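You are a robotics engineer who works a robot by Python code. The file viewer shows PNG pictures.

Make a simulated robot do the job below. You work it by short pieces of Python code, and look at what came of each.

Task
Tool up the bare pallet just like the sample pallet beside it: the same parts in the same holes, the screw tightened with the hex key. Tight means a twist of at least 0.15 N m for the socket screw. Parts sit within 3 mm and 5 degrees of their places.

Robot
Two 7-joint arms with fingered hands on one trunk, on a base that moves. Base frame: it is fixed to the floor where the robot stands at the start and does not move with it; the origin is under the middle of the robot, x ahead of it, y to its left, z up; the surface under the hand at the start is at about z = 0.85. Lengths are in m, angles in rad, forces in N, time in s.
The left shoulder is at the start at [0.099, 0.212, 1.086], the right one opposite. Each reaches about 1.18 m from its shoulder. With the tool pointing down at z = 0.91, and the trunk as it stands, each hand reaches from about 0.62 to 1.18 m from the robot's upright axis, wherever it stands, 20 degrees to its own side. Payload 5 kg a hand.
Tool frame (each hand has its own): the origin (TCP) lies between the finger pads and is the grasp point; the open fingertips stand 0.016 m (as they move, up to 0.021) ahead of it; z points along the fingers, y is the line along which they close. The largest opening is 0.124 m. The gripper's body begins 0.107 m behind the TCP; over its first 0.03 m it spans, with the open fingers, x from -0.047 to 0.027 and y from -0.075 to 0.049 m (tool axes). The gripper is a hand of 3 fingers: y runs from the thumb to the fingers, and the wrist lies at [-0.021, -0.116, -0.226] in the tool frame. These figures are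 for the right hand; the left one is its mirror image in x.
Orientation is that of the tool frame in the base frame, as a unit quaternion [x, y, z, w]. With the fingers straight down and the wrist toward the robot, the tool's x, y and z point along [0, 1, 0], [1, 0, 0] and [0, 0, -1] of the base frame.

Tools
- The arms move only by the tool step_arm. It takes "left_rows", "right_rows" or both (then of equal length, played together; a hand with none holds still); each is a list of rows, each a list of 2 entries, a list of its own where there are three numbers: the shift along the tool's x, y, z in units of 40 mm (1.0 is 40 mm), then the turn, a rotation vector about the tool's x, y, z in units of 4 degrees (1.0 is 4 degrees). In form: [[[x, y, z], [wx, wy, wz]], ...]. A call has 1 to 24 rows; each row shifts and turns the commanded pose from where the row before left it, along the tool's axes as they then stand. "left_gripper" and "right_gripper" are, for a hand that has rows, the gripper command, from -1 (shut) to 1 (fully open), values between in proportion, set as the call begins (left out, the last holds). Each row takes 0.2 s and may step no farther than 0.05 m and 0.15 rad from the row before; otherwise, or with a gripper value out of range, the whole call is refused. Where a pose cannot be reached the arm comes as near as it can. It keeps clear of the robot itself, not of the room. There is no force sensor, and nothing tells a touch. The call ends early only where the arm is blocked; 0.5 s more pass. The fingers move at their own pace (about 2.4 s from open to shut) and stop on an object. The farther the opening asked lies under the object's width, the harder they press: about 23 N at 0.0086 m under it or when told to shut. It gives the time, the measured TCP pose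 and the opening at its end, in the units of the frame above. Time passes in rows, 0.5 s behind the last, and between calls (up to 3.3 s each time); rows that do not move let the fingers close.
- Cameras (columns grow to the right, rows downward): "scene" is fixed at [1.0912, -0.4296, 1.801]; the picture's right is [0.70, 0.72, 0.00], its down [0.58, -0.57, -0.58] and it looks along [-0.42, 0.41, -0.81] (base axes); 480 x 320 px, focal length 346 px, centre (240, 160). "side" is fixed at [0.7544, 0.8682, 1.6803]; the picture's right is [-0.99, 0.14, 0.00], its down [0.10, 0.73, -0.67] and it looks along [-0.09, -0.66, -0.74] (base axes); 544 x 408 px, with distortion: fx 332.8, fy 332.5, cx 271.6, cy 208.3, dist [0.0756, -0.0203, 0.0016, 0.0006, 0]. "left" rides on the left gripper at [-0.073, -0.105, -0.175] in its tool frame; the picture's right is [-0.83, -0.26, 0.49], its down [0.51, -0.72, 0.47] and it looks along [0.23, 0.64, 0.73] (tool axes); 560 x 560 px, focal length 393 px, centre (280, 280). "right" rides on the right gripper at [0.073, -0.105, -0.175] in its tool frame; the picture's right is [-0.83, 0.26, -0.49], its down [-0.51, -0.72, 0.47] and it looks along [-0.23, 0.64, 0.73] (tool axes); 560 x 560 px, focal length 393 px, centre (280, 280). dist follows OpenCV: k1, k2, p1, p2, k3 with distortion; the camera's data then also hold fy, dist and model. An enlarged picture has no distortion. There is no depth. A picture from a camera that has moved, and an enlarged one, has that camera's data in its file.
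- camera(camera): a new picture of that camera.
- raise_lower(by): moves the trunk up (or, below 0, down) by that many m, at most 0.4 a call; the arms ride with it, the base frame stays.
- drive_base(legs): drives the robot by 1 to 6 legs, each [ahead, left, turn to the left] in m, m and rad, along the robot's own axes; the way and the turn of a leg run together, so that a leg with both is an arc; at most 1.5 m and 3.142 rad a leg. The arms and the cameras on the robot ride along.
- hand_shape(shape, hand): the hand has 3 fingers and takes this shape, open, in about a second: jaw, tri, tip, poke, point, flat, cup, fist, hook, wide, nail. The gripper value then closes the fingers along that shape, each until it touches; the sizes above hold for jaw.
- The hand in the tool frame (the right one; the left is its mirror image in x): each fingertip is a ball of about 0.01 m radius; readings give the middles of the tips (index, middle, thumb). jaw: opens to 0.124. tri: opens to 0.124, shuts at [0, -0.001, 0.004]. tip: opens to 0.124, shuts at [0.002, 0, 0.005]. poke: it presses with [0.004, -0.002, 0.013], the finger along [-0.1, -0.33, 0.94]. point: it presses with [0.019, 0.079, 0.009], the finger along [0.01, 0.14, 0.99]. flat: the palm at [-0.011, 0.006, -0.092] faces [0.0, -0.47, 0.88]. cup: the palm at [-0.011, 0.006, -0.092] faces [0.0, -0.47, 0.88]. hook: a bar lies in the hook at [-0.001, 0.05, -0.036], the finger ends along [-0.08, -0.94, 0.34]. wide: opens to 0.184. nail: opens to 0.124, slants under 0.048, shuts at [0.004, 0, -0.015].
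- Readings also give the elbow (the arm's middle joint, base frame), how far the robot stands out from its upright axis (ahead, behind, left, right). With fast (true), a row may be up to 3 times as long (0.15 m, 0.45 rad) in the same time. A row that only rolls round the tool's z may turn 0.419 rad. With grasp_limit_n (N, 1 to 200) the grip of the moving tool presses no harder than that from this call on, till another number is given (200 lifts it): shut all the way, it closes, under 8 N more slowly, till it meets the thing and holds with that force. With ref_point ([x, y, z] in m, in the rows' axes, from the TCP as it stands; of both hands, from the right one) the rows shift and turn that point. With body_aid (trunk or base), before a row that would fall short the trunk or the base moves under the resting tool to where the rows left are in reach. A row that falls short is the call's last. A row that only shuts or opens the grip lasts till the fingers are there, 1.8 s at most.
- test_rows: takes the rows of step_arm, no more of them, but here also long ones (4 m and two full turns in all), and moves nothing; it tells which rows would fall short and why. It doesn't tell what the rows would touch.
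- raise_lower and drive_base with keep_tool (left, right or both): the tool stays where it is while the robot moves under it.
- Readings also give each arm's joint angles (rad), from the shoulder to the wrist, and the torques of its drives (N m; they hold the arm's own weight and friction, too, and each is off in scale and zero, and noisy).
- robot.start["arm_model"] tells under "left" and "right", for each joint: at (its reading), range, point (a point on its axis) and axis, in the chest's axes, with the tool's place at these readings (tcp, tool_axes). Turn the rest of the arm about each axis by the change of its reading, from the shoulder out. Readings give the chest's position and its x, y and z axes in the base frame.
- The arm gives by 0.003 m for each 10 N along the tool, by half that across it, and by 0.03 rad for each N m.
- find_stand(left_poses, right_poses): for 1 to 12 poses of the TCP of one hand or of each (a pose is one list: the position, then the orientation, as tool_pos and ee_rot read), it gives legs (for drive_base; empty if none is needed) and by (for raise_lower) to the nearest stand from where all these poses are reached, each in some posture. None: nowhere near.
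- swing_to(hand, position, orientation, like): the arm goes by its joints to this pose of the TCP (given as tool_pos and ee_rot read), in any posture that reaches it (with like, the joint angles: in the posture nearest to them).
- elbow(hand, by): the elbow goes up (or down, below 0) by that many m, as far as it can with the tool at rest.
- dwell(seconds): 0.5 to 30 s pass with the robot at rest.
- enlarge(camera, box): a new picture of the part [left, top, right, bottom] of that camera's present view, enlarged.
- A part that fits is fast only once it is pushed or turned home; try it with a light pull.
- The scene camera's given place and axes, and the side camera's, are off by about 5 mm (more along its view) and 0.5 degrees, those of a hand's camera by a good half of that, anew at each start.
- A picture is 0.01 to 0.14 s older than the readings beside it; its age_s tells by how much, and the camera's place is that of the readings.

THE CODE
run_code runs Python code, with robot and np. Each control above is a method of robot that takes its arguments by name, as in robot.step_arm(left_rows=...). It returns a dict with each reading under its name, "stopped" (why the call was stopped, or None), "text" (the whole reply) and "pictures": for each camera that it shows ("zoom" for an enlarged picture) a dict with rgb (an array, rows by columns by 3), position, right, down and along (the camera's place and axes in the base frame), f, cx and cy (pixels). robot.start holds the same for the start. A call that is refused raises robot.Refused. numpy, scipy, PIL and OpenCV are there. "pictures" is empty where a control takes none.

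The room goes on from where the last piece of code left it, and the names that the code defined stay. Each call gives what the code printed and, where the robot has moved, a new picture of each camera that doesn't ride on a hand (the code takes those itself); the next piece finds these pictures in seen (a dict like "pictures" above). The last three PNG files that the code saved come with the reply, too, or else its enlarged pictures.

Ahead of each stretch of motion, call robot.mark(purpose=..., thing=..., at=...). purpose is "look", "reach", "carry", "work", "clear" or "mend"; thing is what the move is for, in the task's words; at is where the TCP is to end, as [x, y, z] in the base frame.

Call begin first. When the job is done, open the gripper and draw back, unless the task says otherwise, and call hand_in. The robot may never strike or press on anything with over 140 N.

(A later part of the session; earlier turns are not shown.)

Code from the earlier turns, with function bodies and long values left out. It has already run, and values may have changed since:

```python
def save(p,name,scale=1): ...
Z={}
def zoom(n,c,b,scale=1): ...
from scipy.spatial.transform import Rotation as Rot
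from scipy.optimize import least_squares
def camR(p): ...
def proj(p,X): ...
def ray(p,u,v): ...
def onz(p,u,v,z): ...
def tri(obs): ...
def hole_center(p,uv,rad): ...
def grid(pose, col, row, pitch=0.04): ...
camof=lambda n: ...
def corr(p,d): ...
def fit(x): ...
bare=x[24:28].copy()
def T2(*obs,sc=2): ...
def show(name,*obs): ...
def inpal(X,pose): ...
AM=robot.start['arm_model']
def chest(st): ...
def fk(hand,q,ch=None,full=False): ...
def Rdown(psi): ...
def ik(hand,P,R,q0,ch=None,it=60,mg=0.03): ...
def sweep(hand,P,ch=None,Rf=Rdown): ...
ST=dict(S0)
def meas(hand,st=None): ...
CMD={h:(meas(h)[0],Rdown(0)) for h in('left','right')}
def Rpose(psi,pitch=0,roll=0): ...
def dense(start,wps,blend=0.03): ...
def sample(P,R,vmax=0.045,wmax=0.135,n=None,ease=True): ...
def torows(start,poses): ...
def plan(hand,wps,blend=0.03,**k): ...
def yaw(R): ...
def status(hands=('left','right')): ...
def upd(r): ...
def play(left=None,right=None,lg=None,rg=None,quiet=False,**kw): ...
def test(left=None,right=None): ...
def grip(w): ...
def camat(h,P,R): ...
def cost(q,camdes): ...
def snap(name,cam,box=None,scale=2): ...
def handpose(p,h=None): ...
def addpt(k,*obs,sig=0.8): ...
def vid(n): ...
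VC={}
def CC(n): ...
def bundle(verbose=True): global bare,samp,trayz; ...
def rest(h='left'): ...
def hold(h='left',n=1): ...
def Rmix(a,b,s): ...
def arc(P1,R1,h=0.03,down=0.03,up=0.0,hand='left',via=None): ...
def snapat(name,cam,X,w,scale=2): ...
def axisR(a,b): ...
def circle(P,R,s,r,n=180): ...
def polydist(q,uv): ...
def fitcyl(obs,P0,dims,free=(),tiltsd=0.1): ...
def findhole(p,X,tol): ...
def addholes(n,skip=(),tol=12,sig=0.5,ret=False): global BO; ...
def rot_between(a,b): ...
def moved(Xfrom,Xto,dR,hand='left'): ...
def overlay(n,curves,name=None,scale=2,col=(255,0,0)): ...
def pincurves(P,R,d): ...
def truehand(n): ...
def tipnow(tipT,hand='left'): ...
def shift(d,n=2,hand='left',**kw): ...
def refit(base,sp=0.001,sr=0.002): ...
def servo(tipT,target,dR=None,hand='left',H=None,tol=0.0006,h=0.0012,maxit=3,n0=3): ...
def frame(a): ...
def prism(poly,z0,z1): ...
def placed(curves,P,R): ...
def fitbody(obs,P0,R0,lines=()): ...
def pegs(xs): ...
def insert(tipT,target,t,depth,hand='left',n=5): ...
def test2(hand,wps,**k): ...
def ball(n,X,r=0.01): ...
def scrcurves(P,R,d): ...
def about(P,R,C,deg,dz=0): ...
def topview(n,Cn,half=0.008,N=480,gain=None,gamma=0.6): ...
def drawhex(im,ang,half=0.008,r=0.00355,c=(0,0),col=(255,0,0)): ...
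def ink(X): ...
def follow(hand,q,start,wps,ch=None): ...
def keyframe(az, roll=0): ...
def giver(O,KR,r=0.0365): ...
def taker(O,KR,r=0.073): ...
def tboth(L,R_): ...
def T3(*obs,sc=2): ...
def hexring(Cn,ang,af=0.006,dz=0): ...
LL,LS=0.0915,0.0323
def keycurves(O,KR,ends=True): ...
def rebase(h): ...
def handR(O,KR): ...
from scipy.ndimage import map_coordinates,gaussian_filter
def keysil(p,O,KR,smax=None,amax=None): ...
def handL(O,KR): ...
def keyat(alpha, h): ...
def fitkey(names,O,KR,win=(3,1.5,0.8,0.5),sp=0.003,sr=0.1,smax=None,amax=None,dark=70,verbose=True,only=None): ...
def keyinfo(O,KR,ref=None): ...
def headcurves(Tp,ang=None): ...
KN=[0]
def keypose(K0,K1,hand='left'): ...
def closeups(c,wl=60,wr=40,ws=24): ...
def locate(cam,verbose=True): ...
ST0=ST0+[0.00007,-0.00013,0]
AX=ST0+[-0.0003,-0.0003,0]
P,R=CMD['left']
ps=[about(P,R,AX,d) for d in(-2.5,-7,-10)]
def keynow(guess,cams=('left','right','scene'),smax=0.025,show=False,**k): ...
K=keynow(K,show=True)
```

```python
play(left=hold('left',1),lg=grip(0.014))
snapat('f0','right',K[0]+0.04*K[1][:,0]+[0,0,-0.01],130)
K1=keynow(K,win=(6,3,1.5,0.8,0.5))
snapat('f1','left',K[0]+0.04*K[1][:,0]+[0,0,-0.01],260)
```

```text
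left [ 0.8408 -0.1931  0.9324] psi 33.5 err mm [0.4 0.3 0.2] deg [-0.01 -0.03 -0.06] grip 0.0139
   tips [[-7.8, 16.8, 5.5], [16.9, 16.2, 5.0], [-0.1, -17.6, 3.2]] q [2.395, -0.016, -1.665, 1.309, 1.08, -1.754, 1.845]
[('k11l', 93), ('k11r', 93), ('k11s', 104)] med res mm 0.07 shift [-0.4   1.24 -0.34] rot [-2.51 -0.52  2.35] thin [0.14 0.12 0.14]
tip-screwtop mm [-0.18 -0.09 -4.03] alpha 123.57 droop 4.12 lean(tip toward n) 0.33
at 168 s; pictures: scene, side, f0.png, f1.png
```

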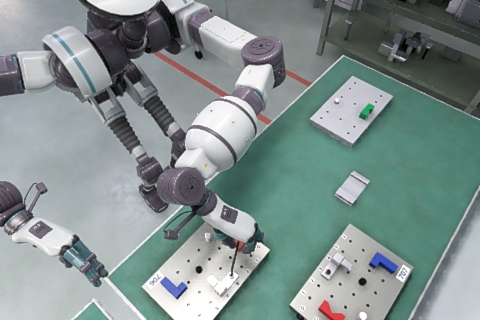

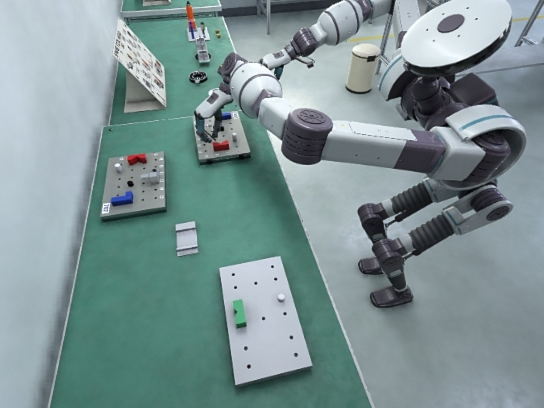

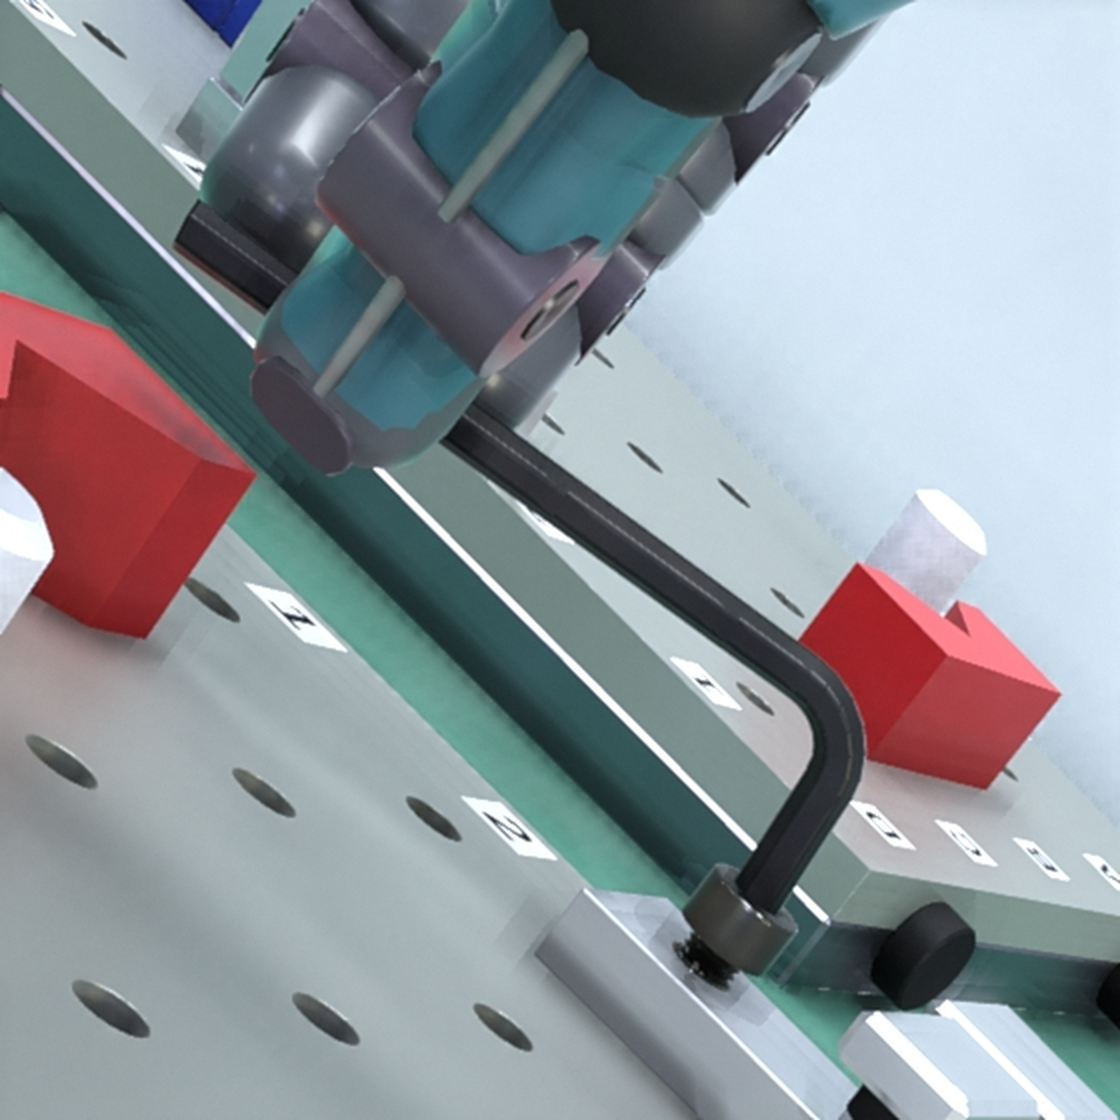

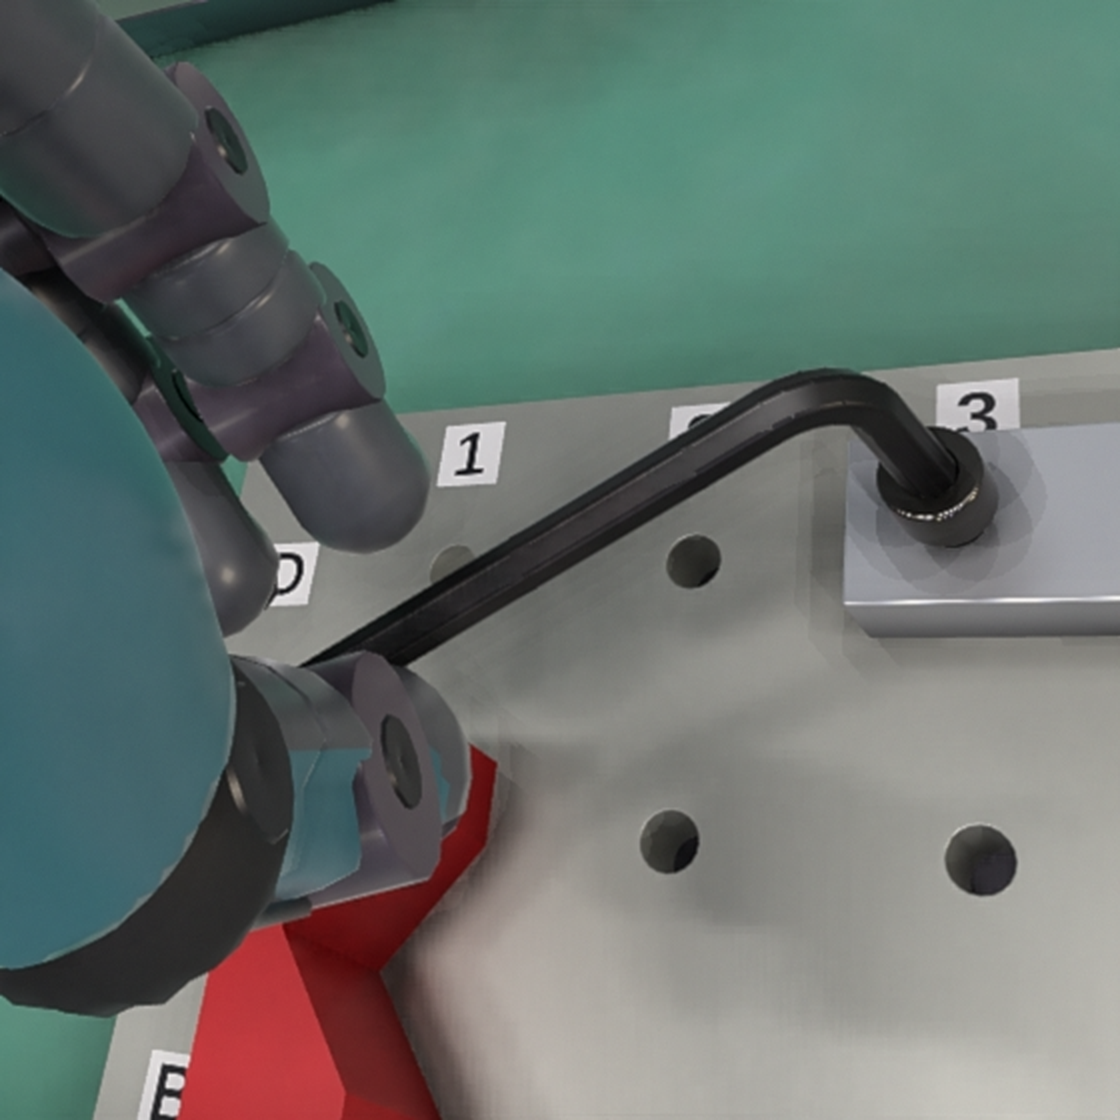

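```python
robot.mark(purpose='clear',thing='hex key',at=(CMD['left'][0]+[0,0,0.05]).tolist())
play(left=hold('left',1),lg=grip(0.03))
snapat('f0','right',K[0]+0.04*K[1][:,0]+[0,0,-0.01],130)
K2=keynow(K1,win=(6,3,1.5,0.8,0.5))
```

```text
left [ 0.8408 -0.1931  0.9324] psi 33.5 err mm [0.4 0.3 0.2] deg [-0.01 -0.03 -0.06] grip 0.0284
   tips [[-9.0, 23.9, 5.3], [16.7, 23.8, 5.5], [-0.1, -24.6, 3.9]] q [2.395, -0.016, -1.665, 1.309, 1.08, -1.754, 1.845]
[('k12l', 106), ('k12r', 76), ('k12s', 107)] med res mm 0.05 shift [-0.16  0.07  0.  ] rot [-0.16 -0.31  0.13] thin [0.16 0.11 0.13]
tip-screwtop mm [-0.16 -0.11 -4.02] alpha 123.68 droop 4.43 lean(tip toward n) 0.16
at 169 s; pictures: scene, side, f0.png
```

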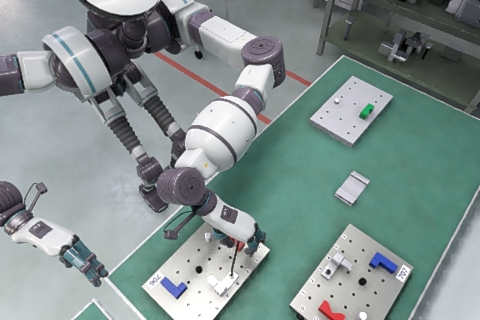

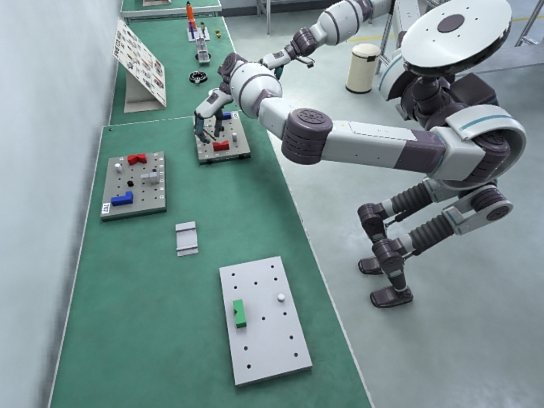

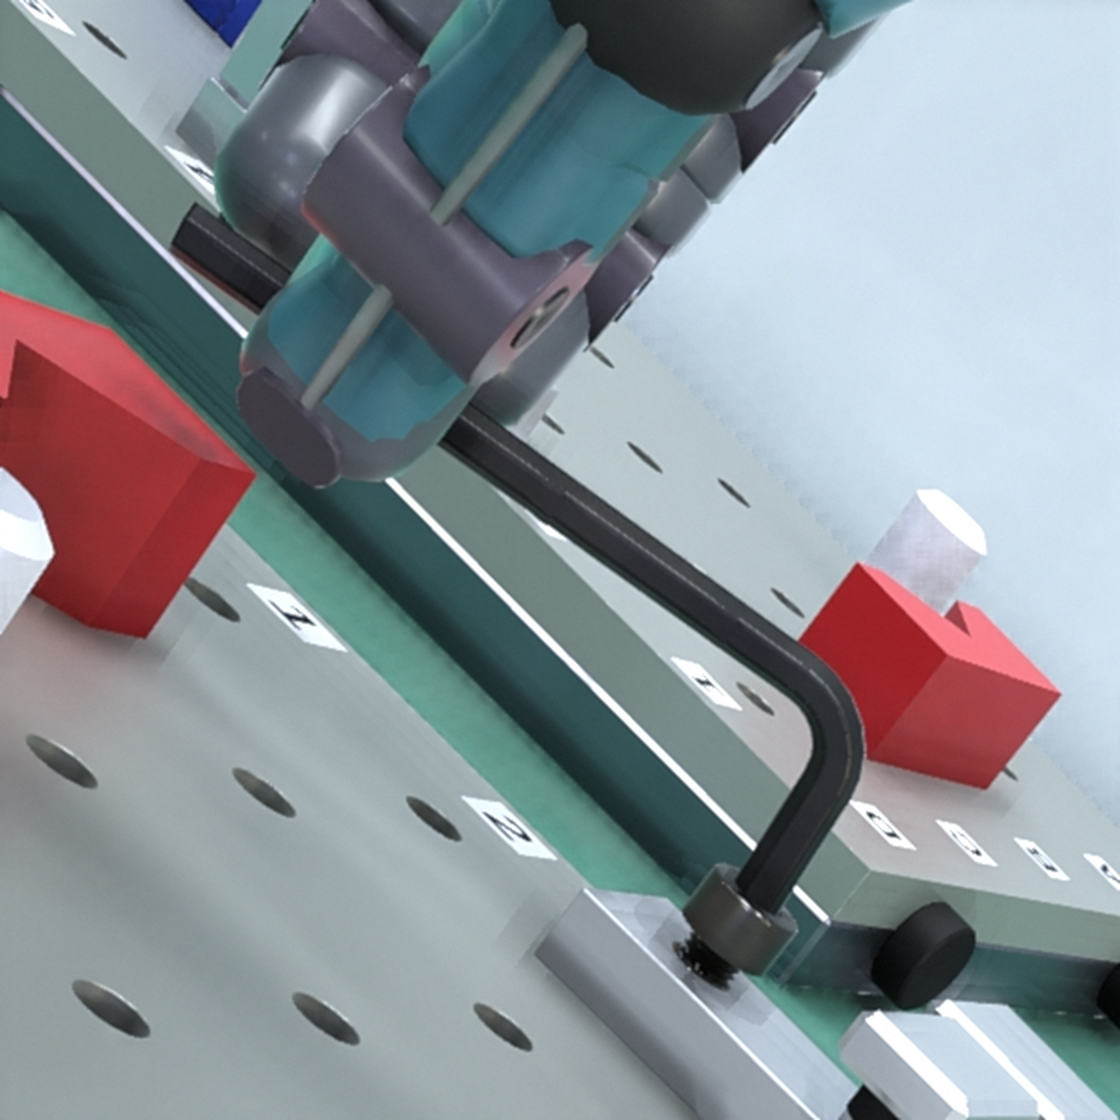

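```python
TIPP=np.array([-0.019,0.0776,-0.001]);ZP=bare[2]
def crankpose(az,h,Rc,rho=0.080): return np.r_[AX[:2]+rho*np.array([np.cos(np.radians(az)),np.sin(np.radians(az))]),ZP+h]-Rc@TIPP,Rc
ql=np.array(ST['left_joint angles']);ch=chest(ST);rg=np.array(AM['left']['range'])
for psi in(30,15,0,-15,-30):
    Rc=Rpose(psi,-8);s=CMD['left'];q=ql;Q=[];E=0
    for az in range(140,-240,-30):
        w=crankpose(az,0.045,Rc);q,e=follow('left',q,s,[w],ch);s=w;Q.append(q);E=max(E,e)
    Q=np.array(Q);print(psi,'%.4f'%E,Q.min(0).round(2),Q.max(0).round(2))
print(Rpose(0,-8)@[0,0.14,0.99])
```

```text
30 0.0001 [ 2.35 -0.34 -1.58  0.75  1.19 -1.83  1.56] [ 2.36  0.06 -1.53  1.49  1.24 -1.64  1.96]
15 0.0000 [ 2.35 -0.22 -1.57  0.95  1.2  -1.71  1.38] [ 2.37  0.15 -1.54  1.6   1.23 -1.54  1.75]
0 0.0000 [ 2.34 -0.12 -1.56  1.06  1.22 -1.57  1.15] [ 2.37  0.24 -1.55  1.67  1.23 -1.42  1.51]
-15 0.0000 [ 2.33 -0.05 -1.56  1.1   1.25 -1.43  0.87] [ 2.37  0.31 -1.55  1.69  1.28 -1.31  1.24]
-30 0.0000 [ 2.31  0.   -1.55  1.08  1.32 -1.3   0.54] [ 2.36  0.36 -1.53  1.67  1.39 -1.22  0.93]
[ 0.0009  0.     -0.9998]
at 169 s; pictures: none, as the robot has not moved
```

```python
Rc=Rpose(10,-8);P,R=CMD['left']
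W=crankpose(142,0.046+0.04,Rc);print(W[0])
robot.mark(purpose='reach',thing='hex key',at=crankpose(142,0.046,Rc)[0].tolist())
play(left=plan('left',[(P+[0,0,0.04],R),(W[0]+[0,0,0.008],W[1])],blend=0.015,n=7))
r=robot.hand_shape(shape='point',hand='left');upd(r);status(['left'])
K3=keynow(K2)
snap('g0','left');snapat('g1','right',np.array([0.8,-0.23,0.96]),260)
```

```text
[ 0.7327 -0.1997  0.9731]
left [ 0.7349 -0.1993  0.9807] psi 10.2 err mm [ 2.2  0.4 -0.4] deg [-0.27  0.12  0.19] grip 0.0282
   tips [[-9.0, 23.9, 5.3], [16.7, 23.8, 5.5], [-0.1, -25.5, 3.3]] q [2.41, 0.138, -1.51, 1.595, 1.267, -1.676, 1.6]
left [ 0.735  -0.1992  0.9808] psi 10.1 err mm [ 2.3  0.5 -0.3] deg [-0.36  0.19  0.19] grip 0.0002
   tips [[-19.2, 80.3, -0.6], [14.3, -10.3, -62.2], [-24.8, 39.6, -32.5]] q [2.41, 0.138, -1.51, 1.593, 1.269, -1.677, 1.6]
[('k13l', 89), ('k13r', 81), ('k13s', 110)] med res mm 0.03 shift [-0.15  0.19  0.07] rot [-0.08 -0.    0.02] thin [0.19 0.   0.12]
tip-screwtop mm [-0.31  0.04 -3.95] alpha 123.71 droop 4.49 lean(tip toward n) 0.20
at 172 s; pictures: scene, side, g0.png, g1.png
```

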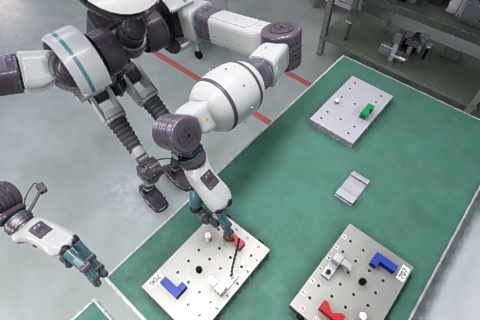

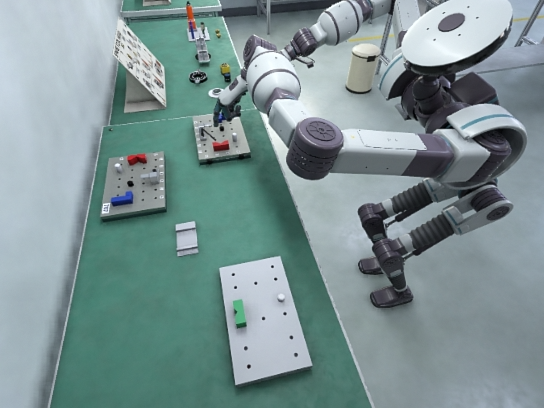

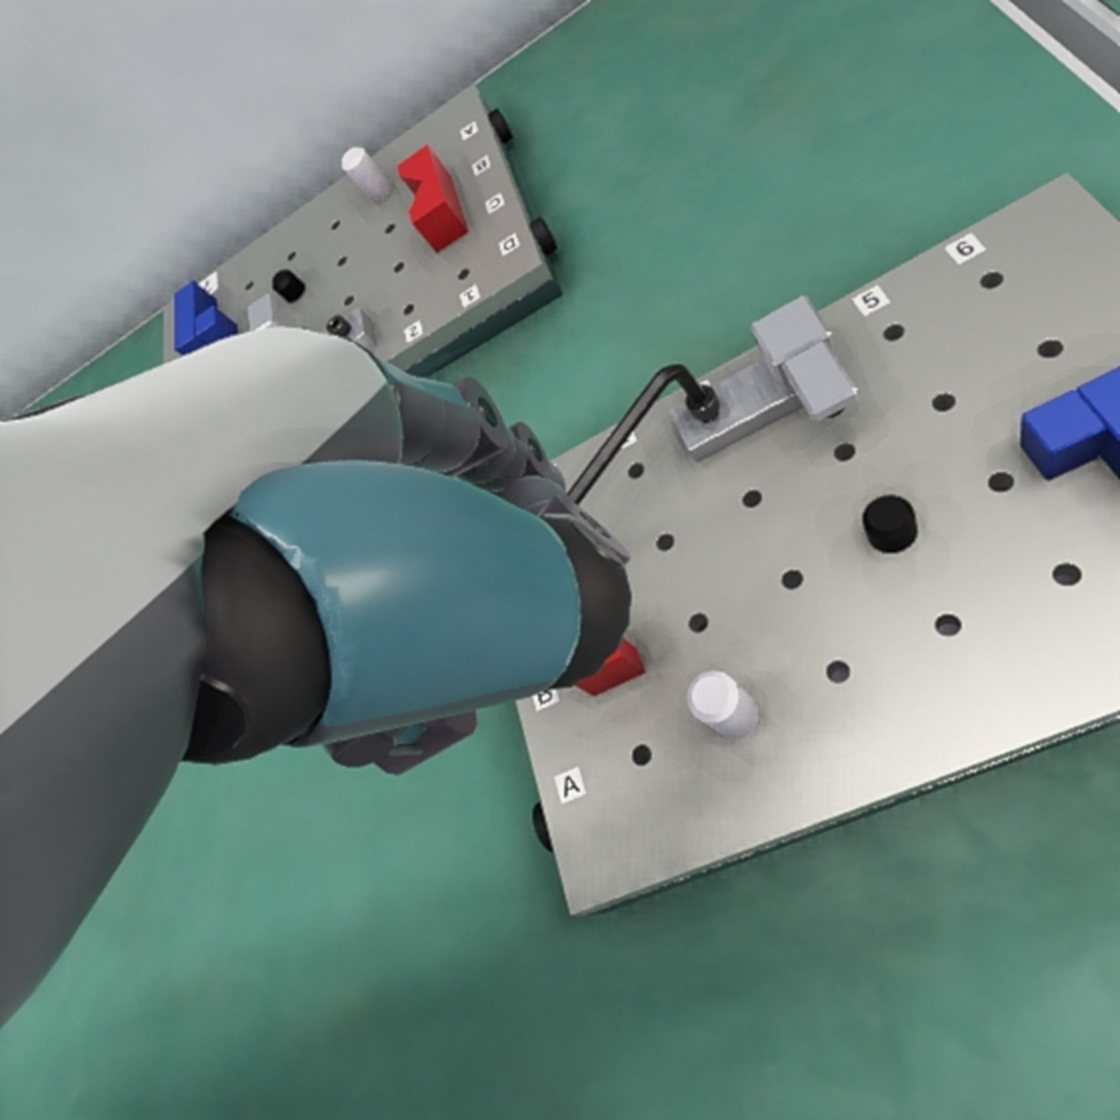

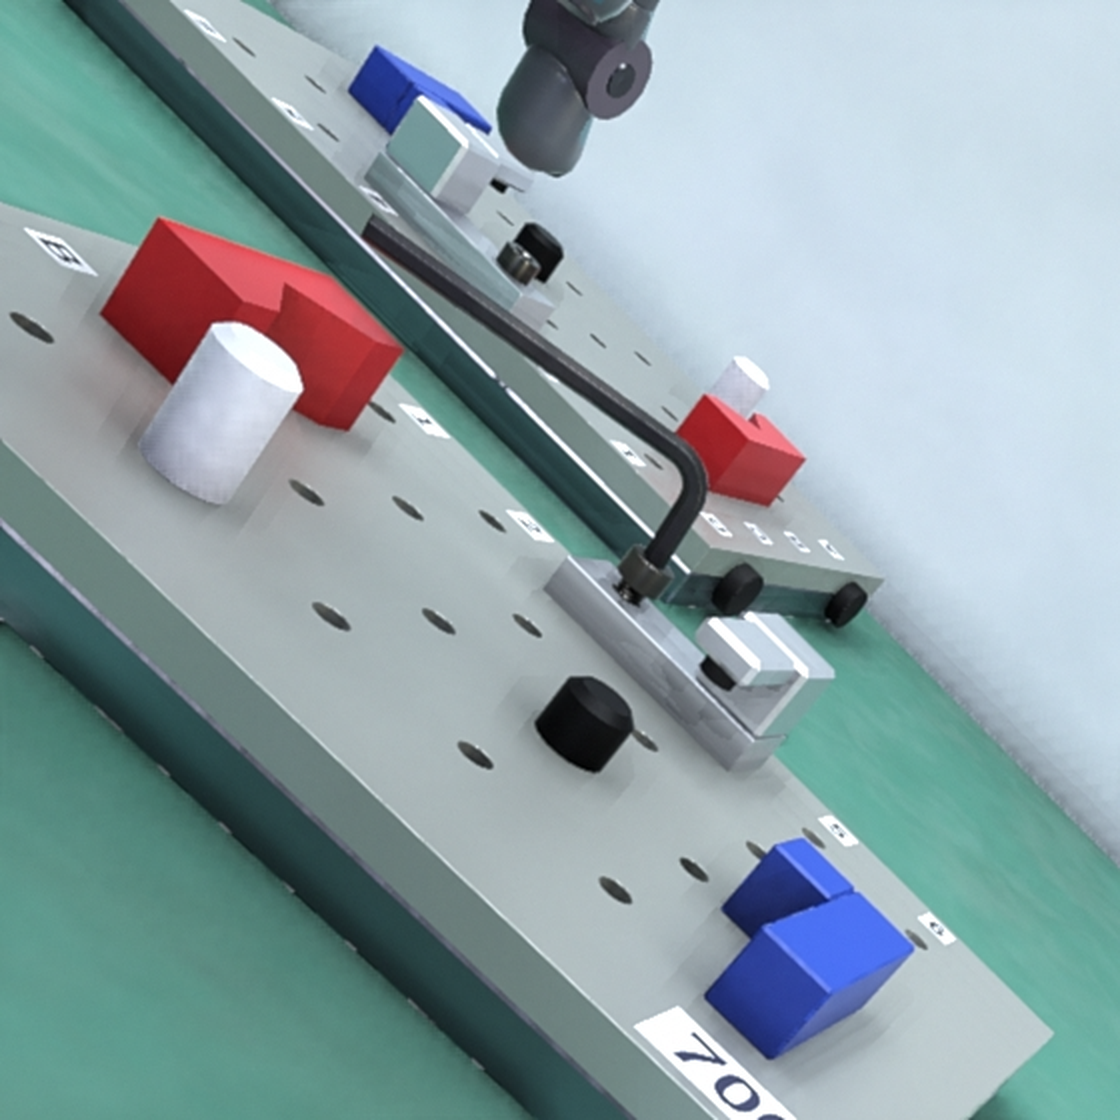

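```python
TIPP=np.array([-0.0192,0.0803,-0.0006])
P,R=rest('left');tips=[P+R@np.array(t) for t in ST['left_fingertips']];print([(t-[0,0,ZP]).round(4) for t in tips])
snapat('g2','right',tips[2]+[0,0,-0.01],200,0);snapat('g3','scene',tips[2],80,0);snapat('g4','side',tips[2],70,0)
for n in('g2','g3'):overlay(n,[ball(n,t) for t in tips],name='o'+n)
save(Z['g4'],'og4.png',2)
```

```text
[array([ 0.8153, -0.2026,  0.0931]), array([ 0.7297, -0.1837,  0.1668]), array([ 0.7811, -0.2143,  0.1305])]
at 172 s; pictures: og2.png, og3.png, og4.png
```

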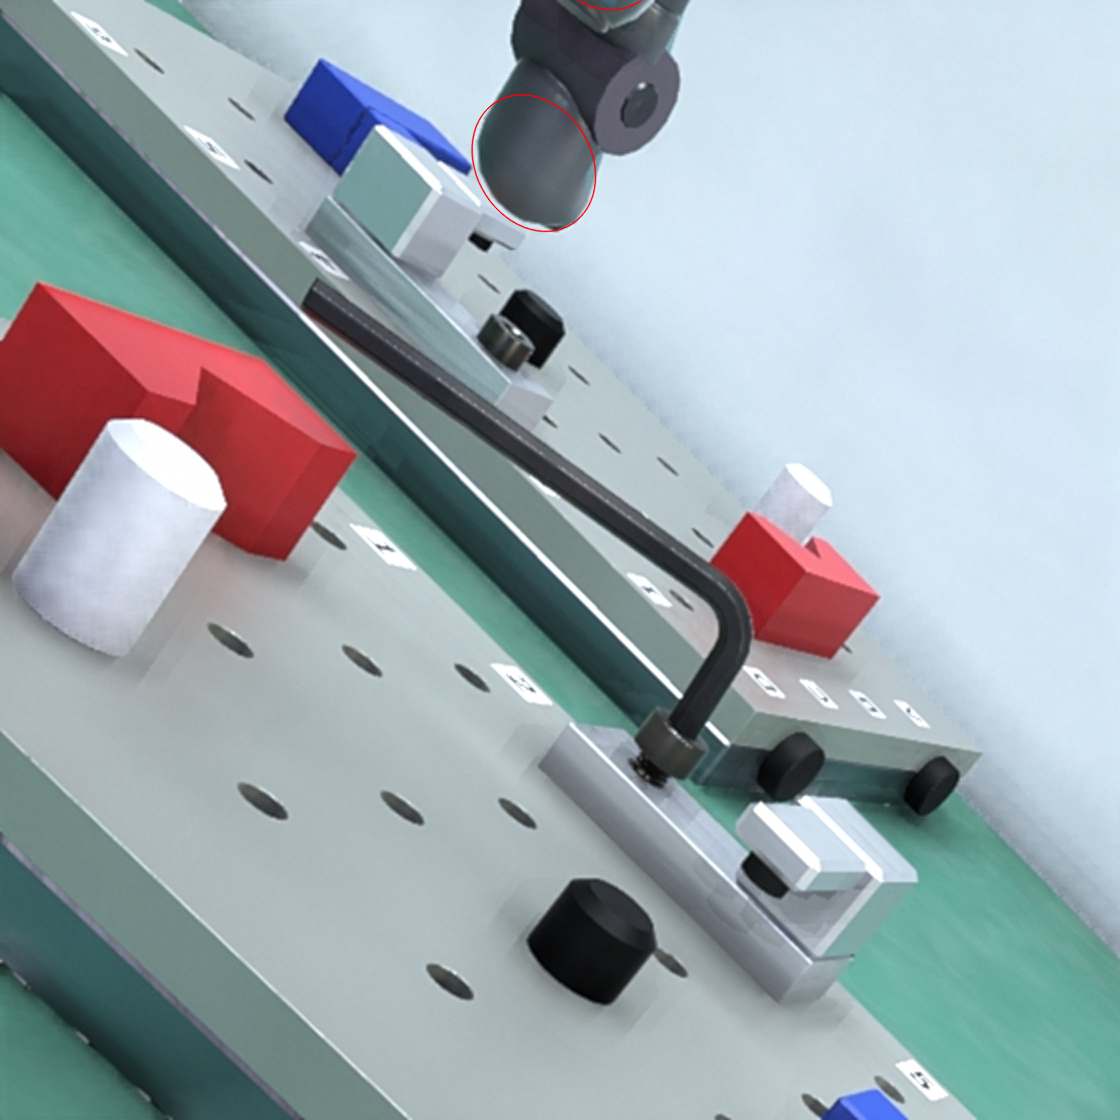

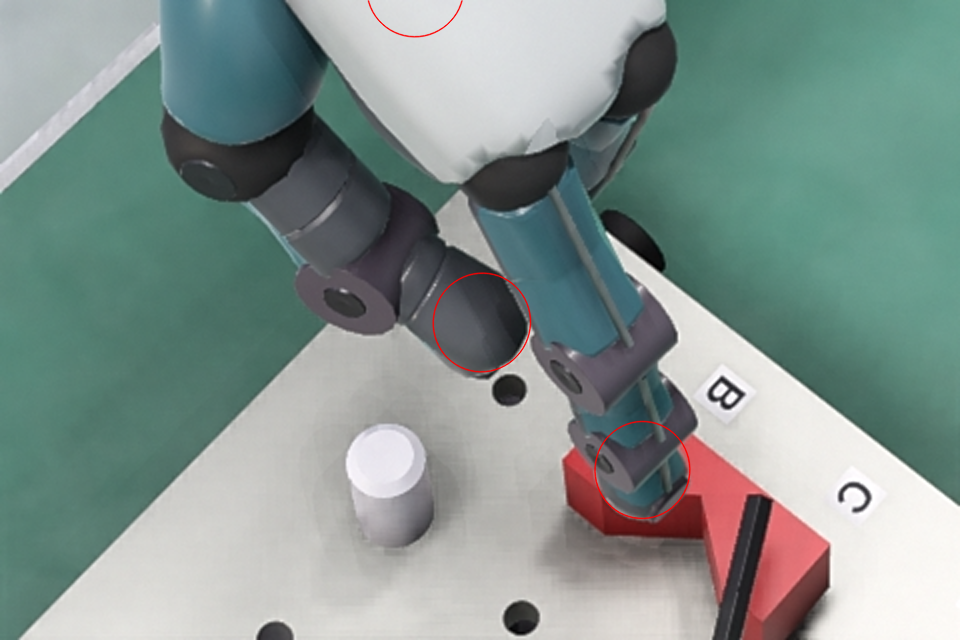

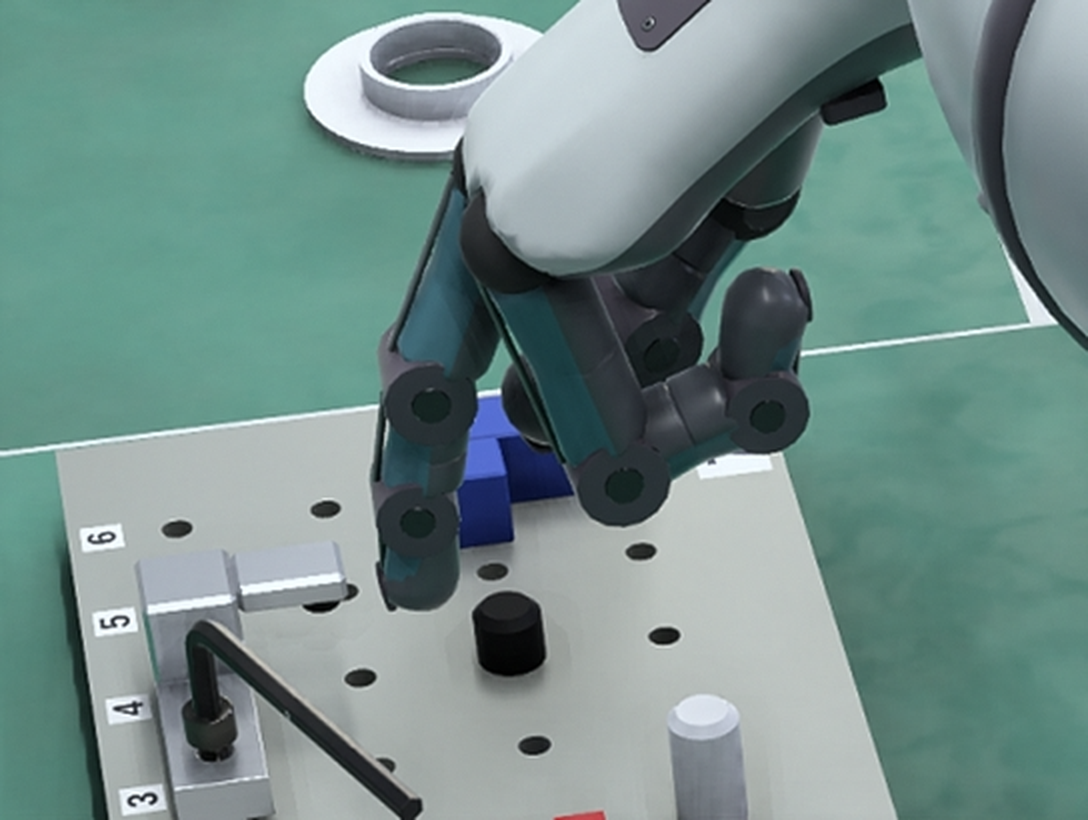

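```python
OFFC=np.array([-0.001,0,0])
def crank(az0,az1,h0,h1,step=15,lead=None):
    n=int(np.ceil(abs(az1-az0)/step))+2;v=np.ones(n);v[0]=.35;v[1]=.75;v[-2]=.65;v[-1]=.25
    s=np.cumsum(v)/v.sum();out=[]
    for u in s:
        P,R=crankpose(az0+(az1-az0)*u,h0+(h1-h0)*u,Rc);out.append((P+OFFC,R))
    return out
W=crankpose(142,0.0465,Rc);ps=plan('left',[(W[0]+OFFC,W[1])],n=4)+crank(142,-25,0.0465,0.046,12)
robot.mark(purpose='work',thing='socket screw',at=ps[-1][0].tolist())
play(left=ps)
def keyguess(al,top,droop=4.5):
    KR=keyframe(al,90);KR=Rot.from_rotvec(KR[:,2]*np.radians(droop)).as_matrix()@KR
    tip=np.r_[AX[:2]+[0.0001,0.0002],top-0.004];return tip-LS*KR[:,1],KR
G=keyguess(-25-9.4,ST0[2]-0.0005);keyinfo(*G)
K4=keynow(G,win=(6,3,1.5,0.8,0.5),show=True)
```

```text
left [ 0.8672 -0.2823  0.9333] psi 10.1 err mm [ 2.6  0.7 -0.6] deg [-0.36  0.19  0.19] grip 0.1194
   tips [[-19.1, 76.9, 0.8], [14.7, -9.1, -69.7], [-23.0, 37.0, -31.3]] q [2.323, -0.138, -1.56, 0.997, 1.19, -1.497, 1.323]
tip-screwtop mm [-0.2 -0.1 -4.5] alpha -34.40 droop 4.50 lean(tip toward n) -0.00
[('k14l', 29), ('k14r', 110), ('k14s', 12)] med res mm 0.05 shift [-6.07 -0.79  0.85] rot [-2.59 -2.    2.96] thin [0.14 0.18 0.28]
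tip-screwtop mm [-5.18 -2.43 -3.74] alpha -31.49 droop 1.41 lean(tip toward n) -1.09
at 177 s; pictures: scene, side, ol.png, or.png, os.png
```

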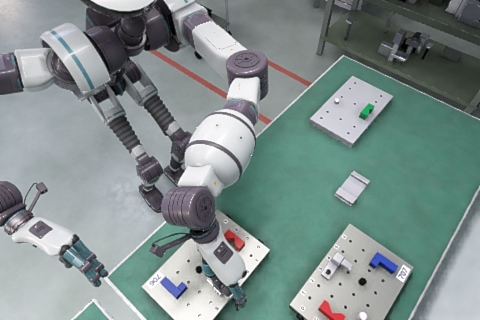

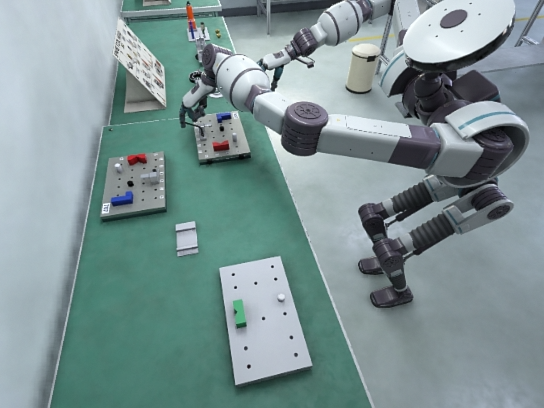

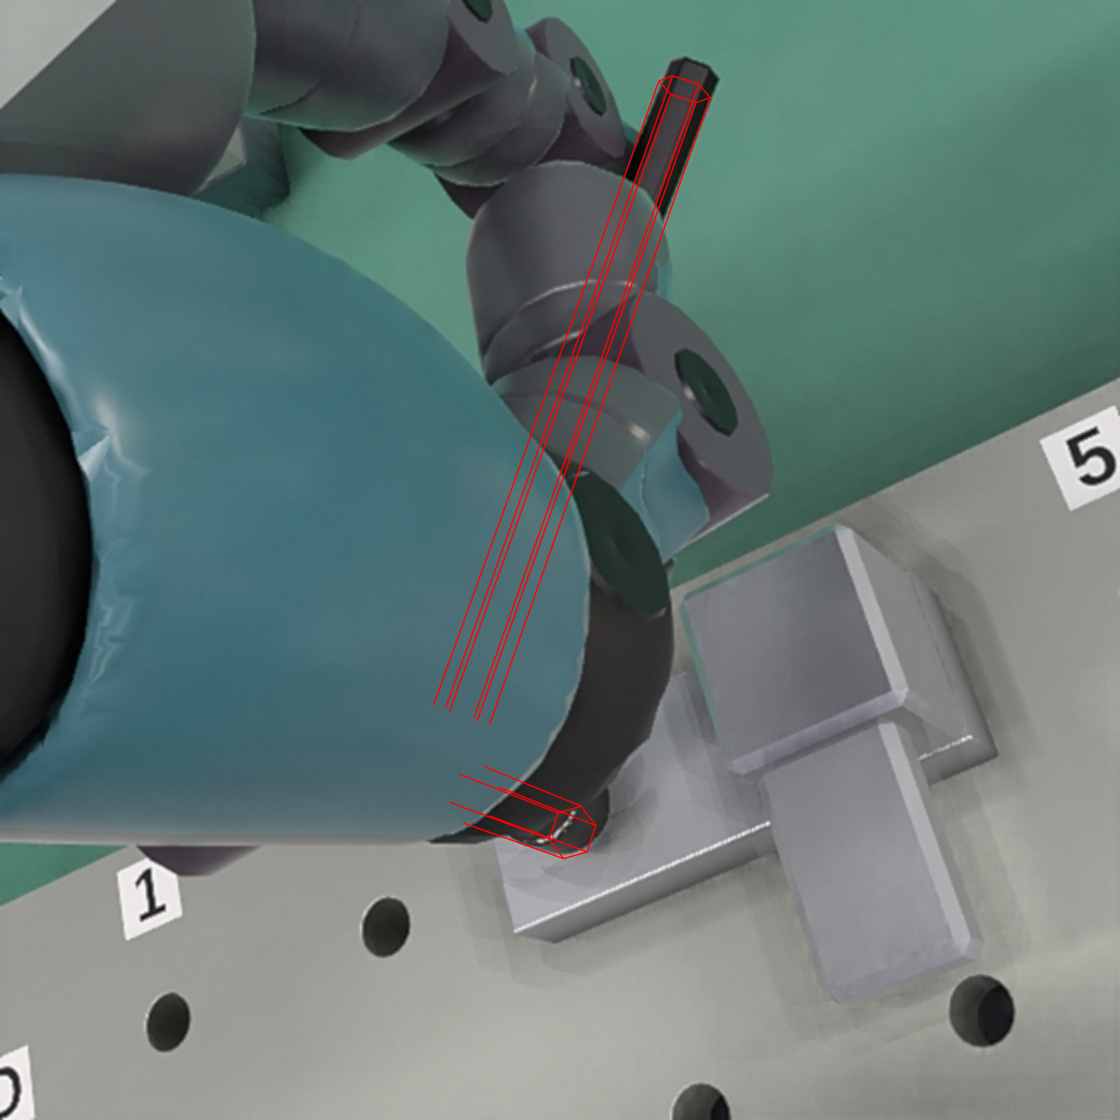

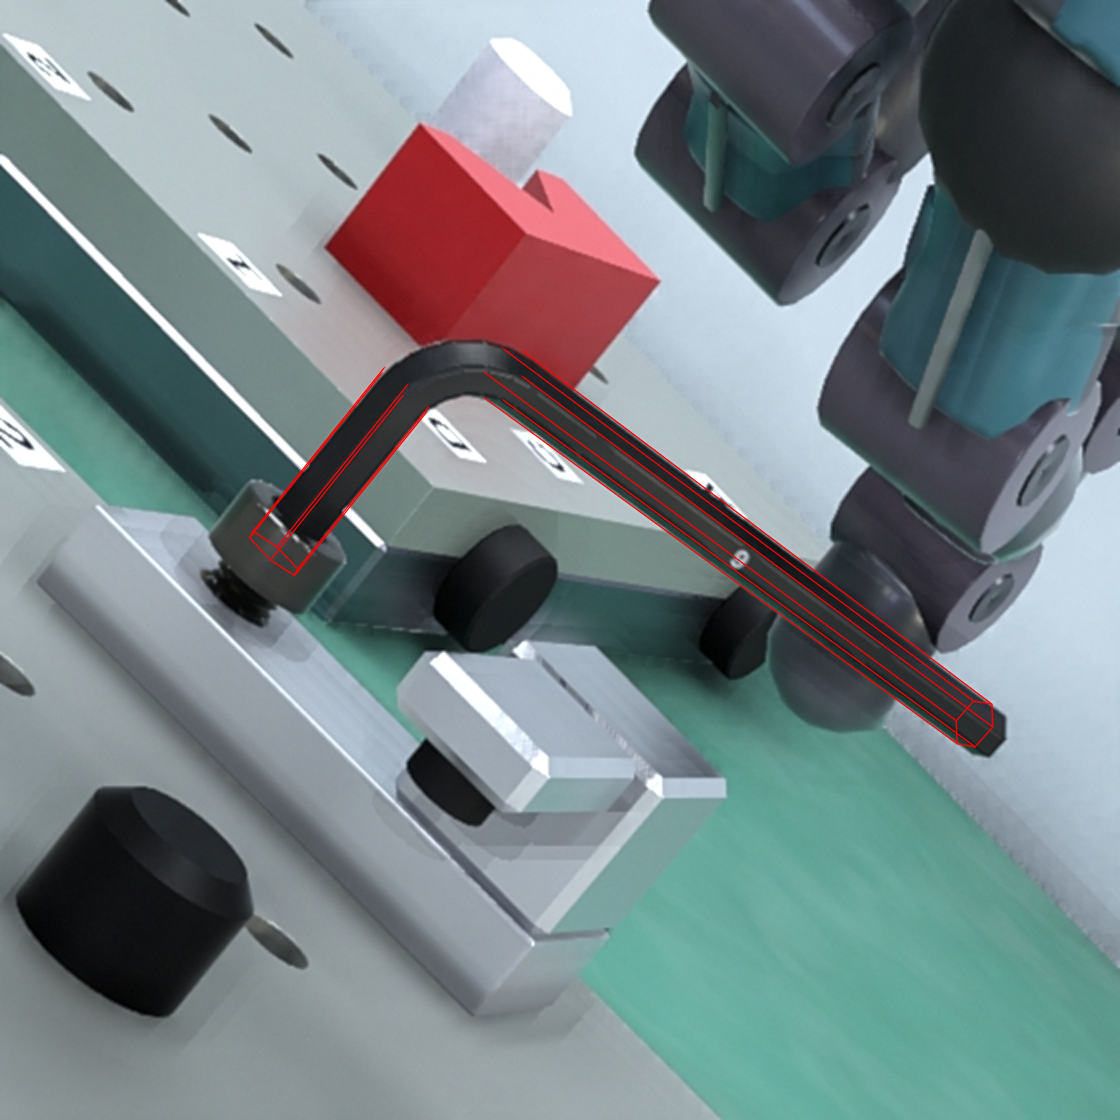

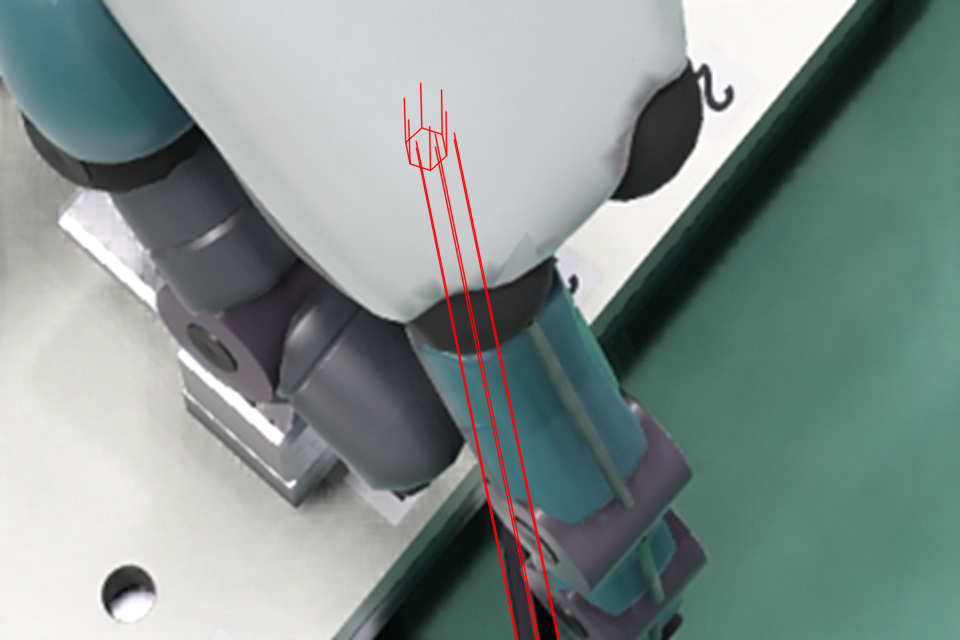

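```python
TIPXY=ST0[:2]+[-0.0002,-0.00005]
def fitkey(names,O,KR,win=(3,1.5,0.8,0.5),sp=0.003,sr=0.1,smax=None,amax=None,dark=70,verbose=True,only=None,insock=False):
    O0,KR0_=O,KR;cams={n:CC(n) for n in names};G={n:gaussian_filter(np.asarray(Z[n]['rgb']).astype(float).max(2),0.7) for n in names}
    x=np.zeros(6+len(names));un=lambda x:(O0+x[:3],Rot.from_rotvec(x[3:6]).as_matrix()@KR0_)
    for w in win:
        O,KR=un(x);ob=[]
        for i,n in enumerate(names):
            p=cams[n];ppm=p['f']/np.linalg.norm(O-p['position'])/1000;A=[]
            for X,nr in keysil(p,O,KR,smax,amax):
                if only and n in only and not only[n](X):continue
                uv=proj(p,O+KR@X)[0];ts=np.arange(-w*ppm-3,w*ppm+3,0.25);q=uv+ts[:,None]*nr-0.5
                if q.min()<1 or q[:,0].max()>G[n].shape[1]-2 or q[:,1].max()>G[n].shape[0]-2:continue
                g=map_coordinates(G[n],[q[:,1],q[:,0]],order=1);dg=g[16:]-g[:-16];sc=np.where(g[:-16]<dark,dg,0);k=np.argmax(sc)
                if sc[k]<30 or k in(0,len(sc)-1):continue
                seg=g[k:k+17];mid=(seg[0]+seg[-1])/2;kk=k+np.argmax(seg>mid);tt=ts[kk-1]+0.25*(mid-g[kk-1])/max(g[kk]-g[kk-1],1e-6)
                A.append(np.r_[X,nr,uv+tt*nr])
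            if A:ob.append((n,np.array(A),ppm,i))
        def f(x):
            O,KR=un(x)
            return np.concatenate([(((proj(cams[n],O+A[:,:3]@KR.T)-A[:,5:7])*A[:,3:5]).sum(1)/ppm-x[6+i])/(w/4) for n,A,ppm,i in ob])
        def g_(x):
            r=f(x);O,KR=un(x)
            return np.r_[np.sign(r)*np.sqrt(np.log1p(r*r)),x[:3]/sp,x[3:6]/sr,(x[6:]-0.15)/0.15,((O+LS*KR[:,1])[:2]-TIPXY)/0.0001*insock]
        s=least_squares(g_,x,x_scale=[.001]*3+[.03]*3+[.1]*len(names));x=s.x
    if verbose:print([(n,len(A)) for n,A,_,_ in ob],'med res mm %.2f'%(np.median(np.abs(f(x)))*w/4),'shift',(x[:3]*1000).round(2),'rot',np.degrees(x[3:6]).round(2),'thin',x[6:].round(2))
    return un(x)
K4=keynow(G,cams=('left','right'),insock=True,show=False,win=(4,2,1,0.5))
def headview(name,top):
    snapat(name,'right',np.r_[ST0[:2],ZP+0.018],36,0)
    overlay(name,headcurves(np.r_[ST0[:2],top])+[circle(np.r_[ST0[:2],ZP+0.0123],np.eye(3),0,0.0065),circle(np.r_[ST0[:2],ZP+0.0123],np.eye(3),0,0.0045)],name=name)
headview('h1',ST0[2]-0.00055)
overlay('k15r',keycurves(*K4),name='o1')
```

```text
[('k15l', 31), ('k15r', 116)] med res mm 0.03 shift [-1.5   1.43 -0.19] rot [-2.4  -2.94 -0.15] thin [0.12 0.14]
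tip-screwtop mm [-0.04 -0.02 -4.79] alpha -34.57 droop 0.71 lean(tip toward n) -0.32
at 177 s; pictures: h1.png, o1.png
```

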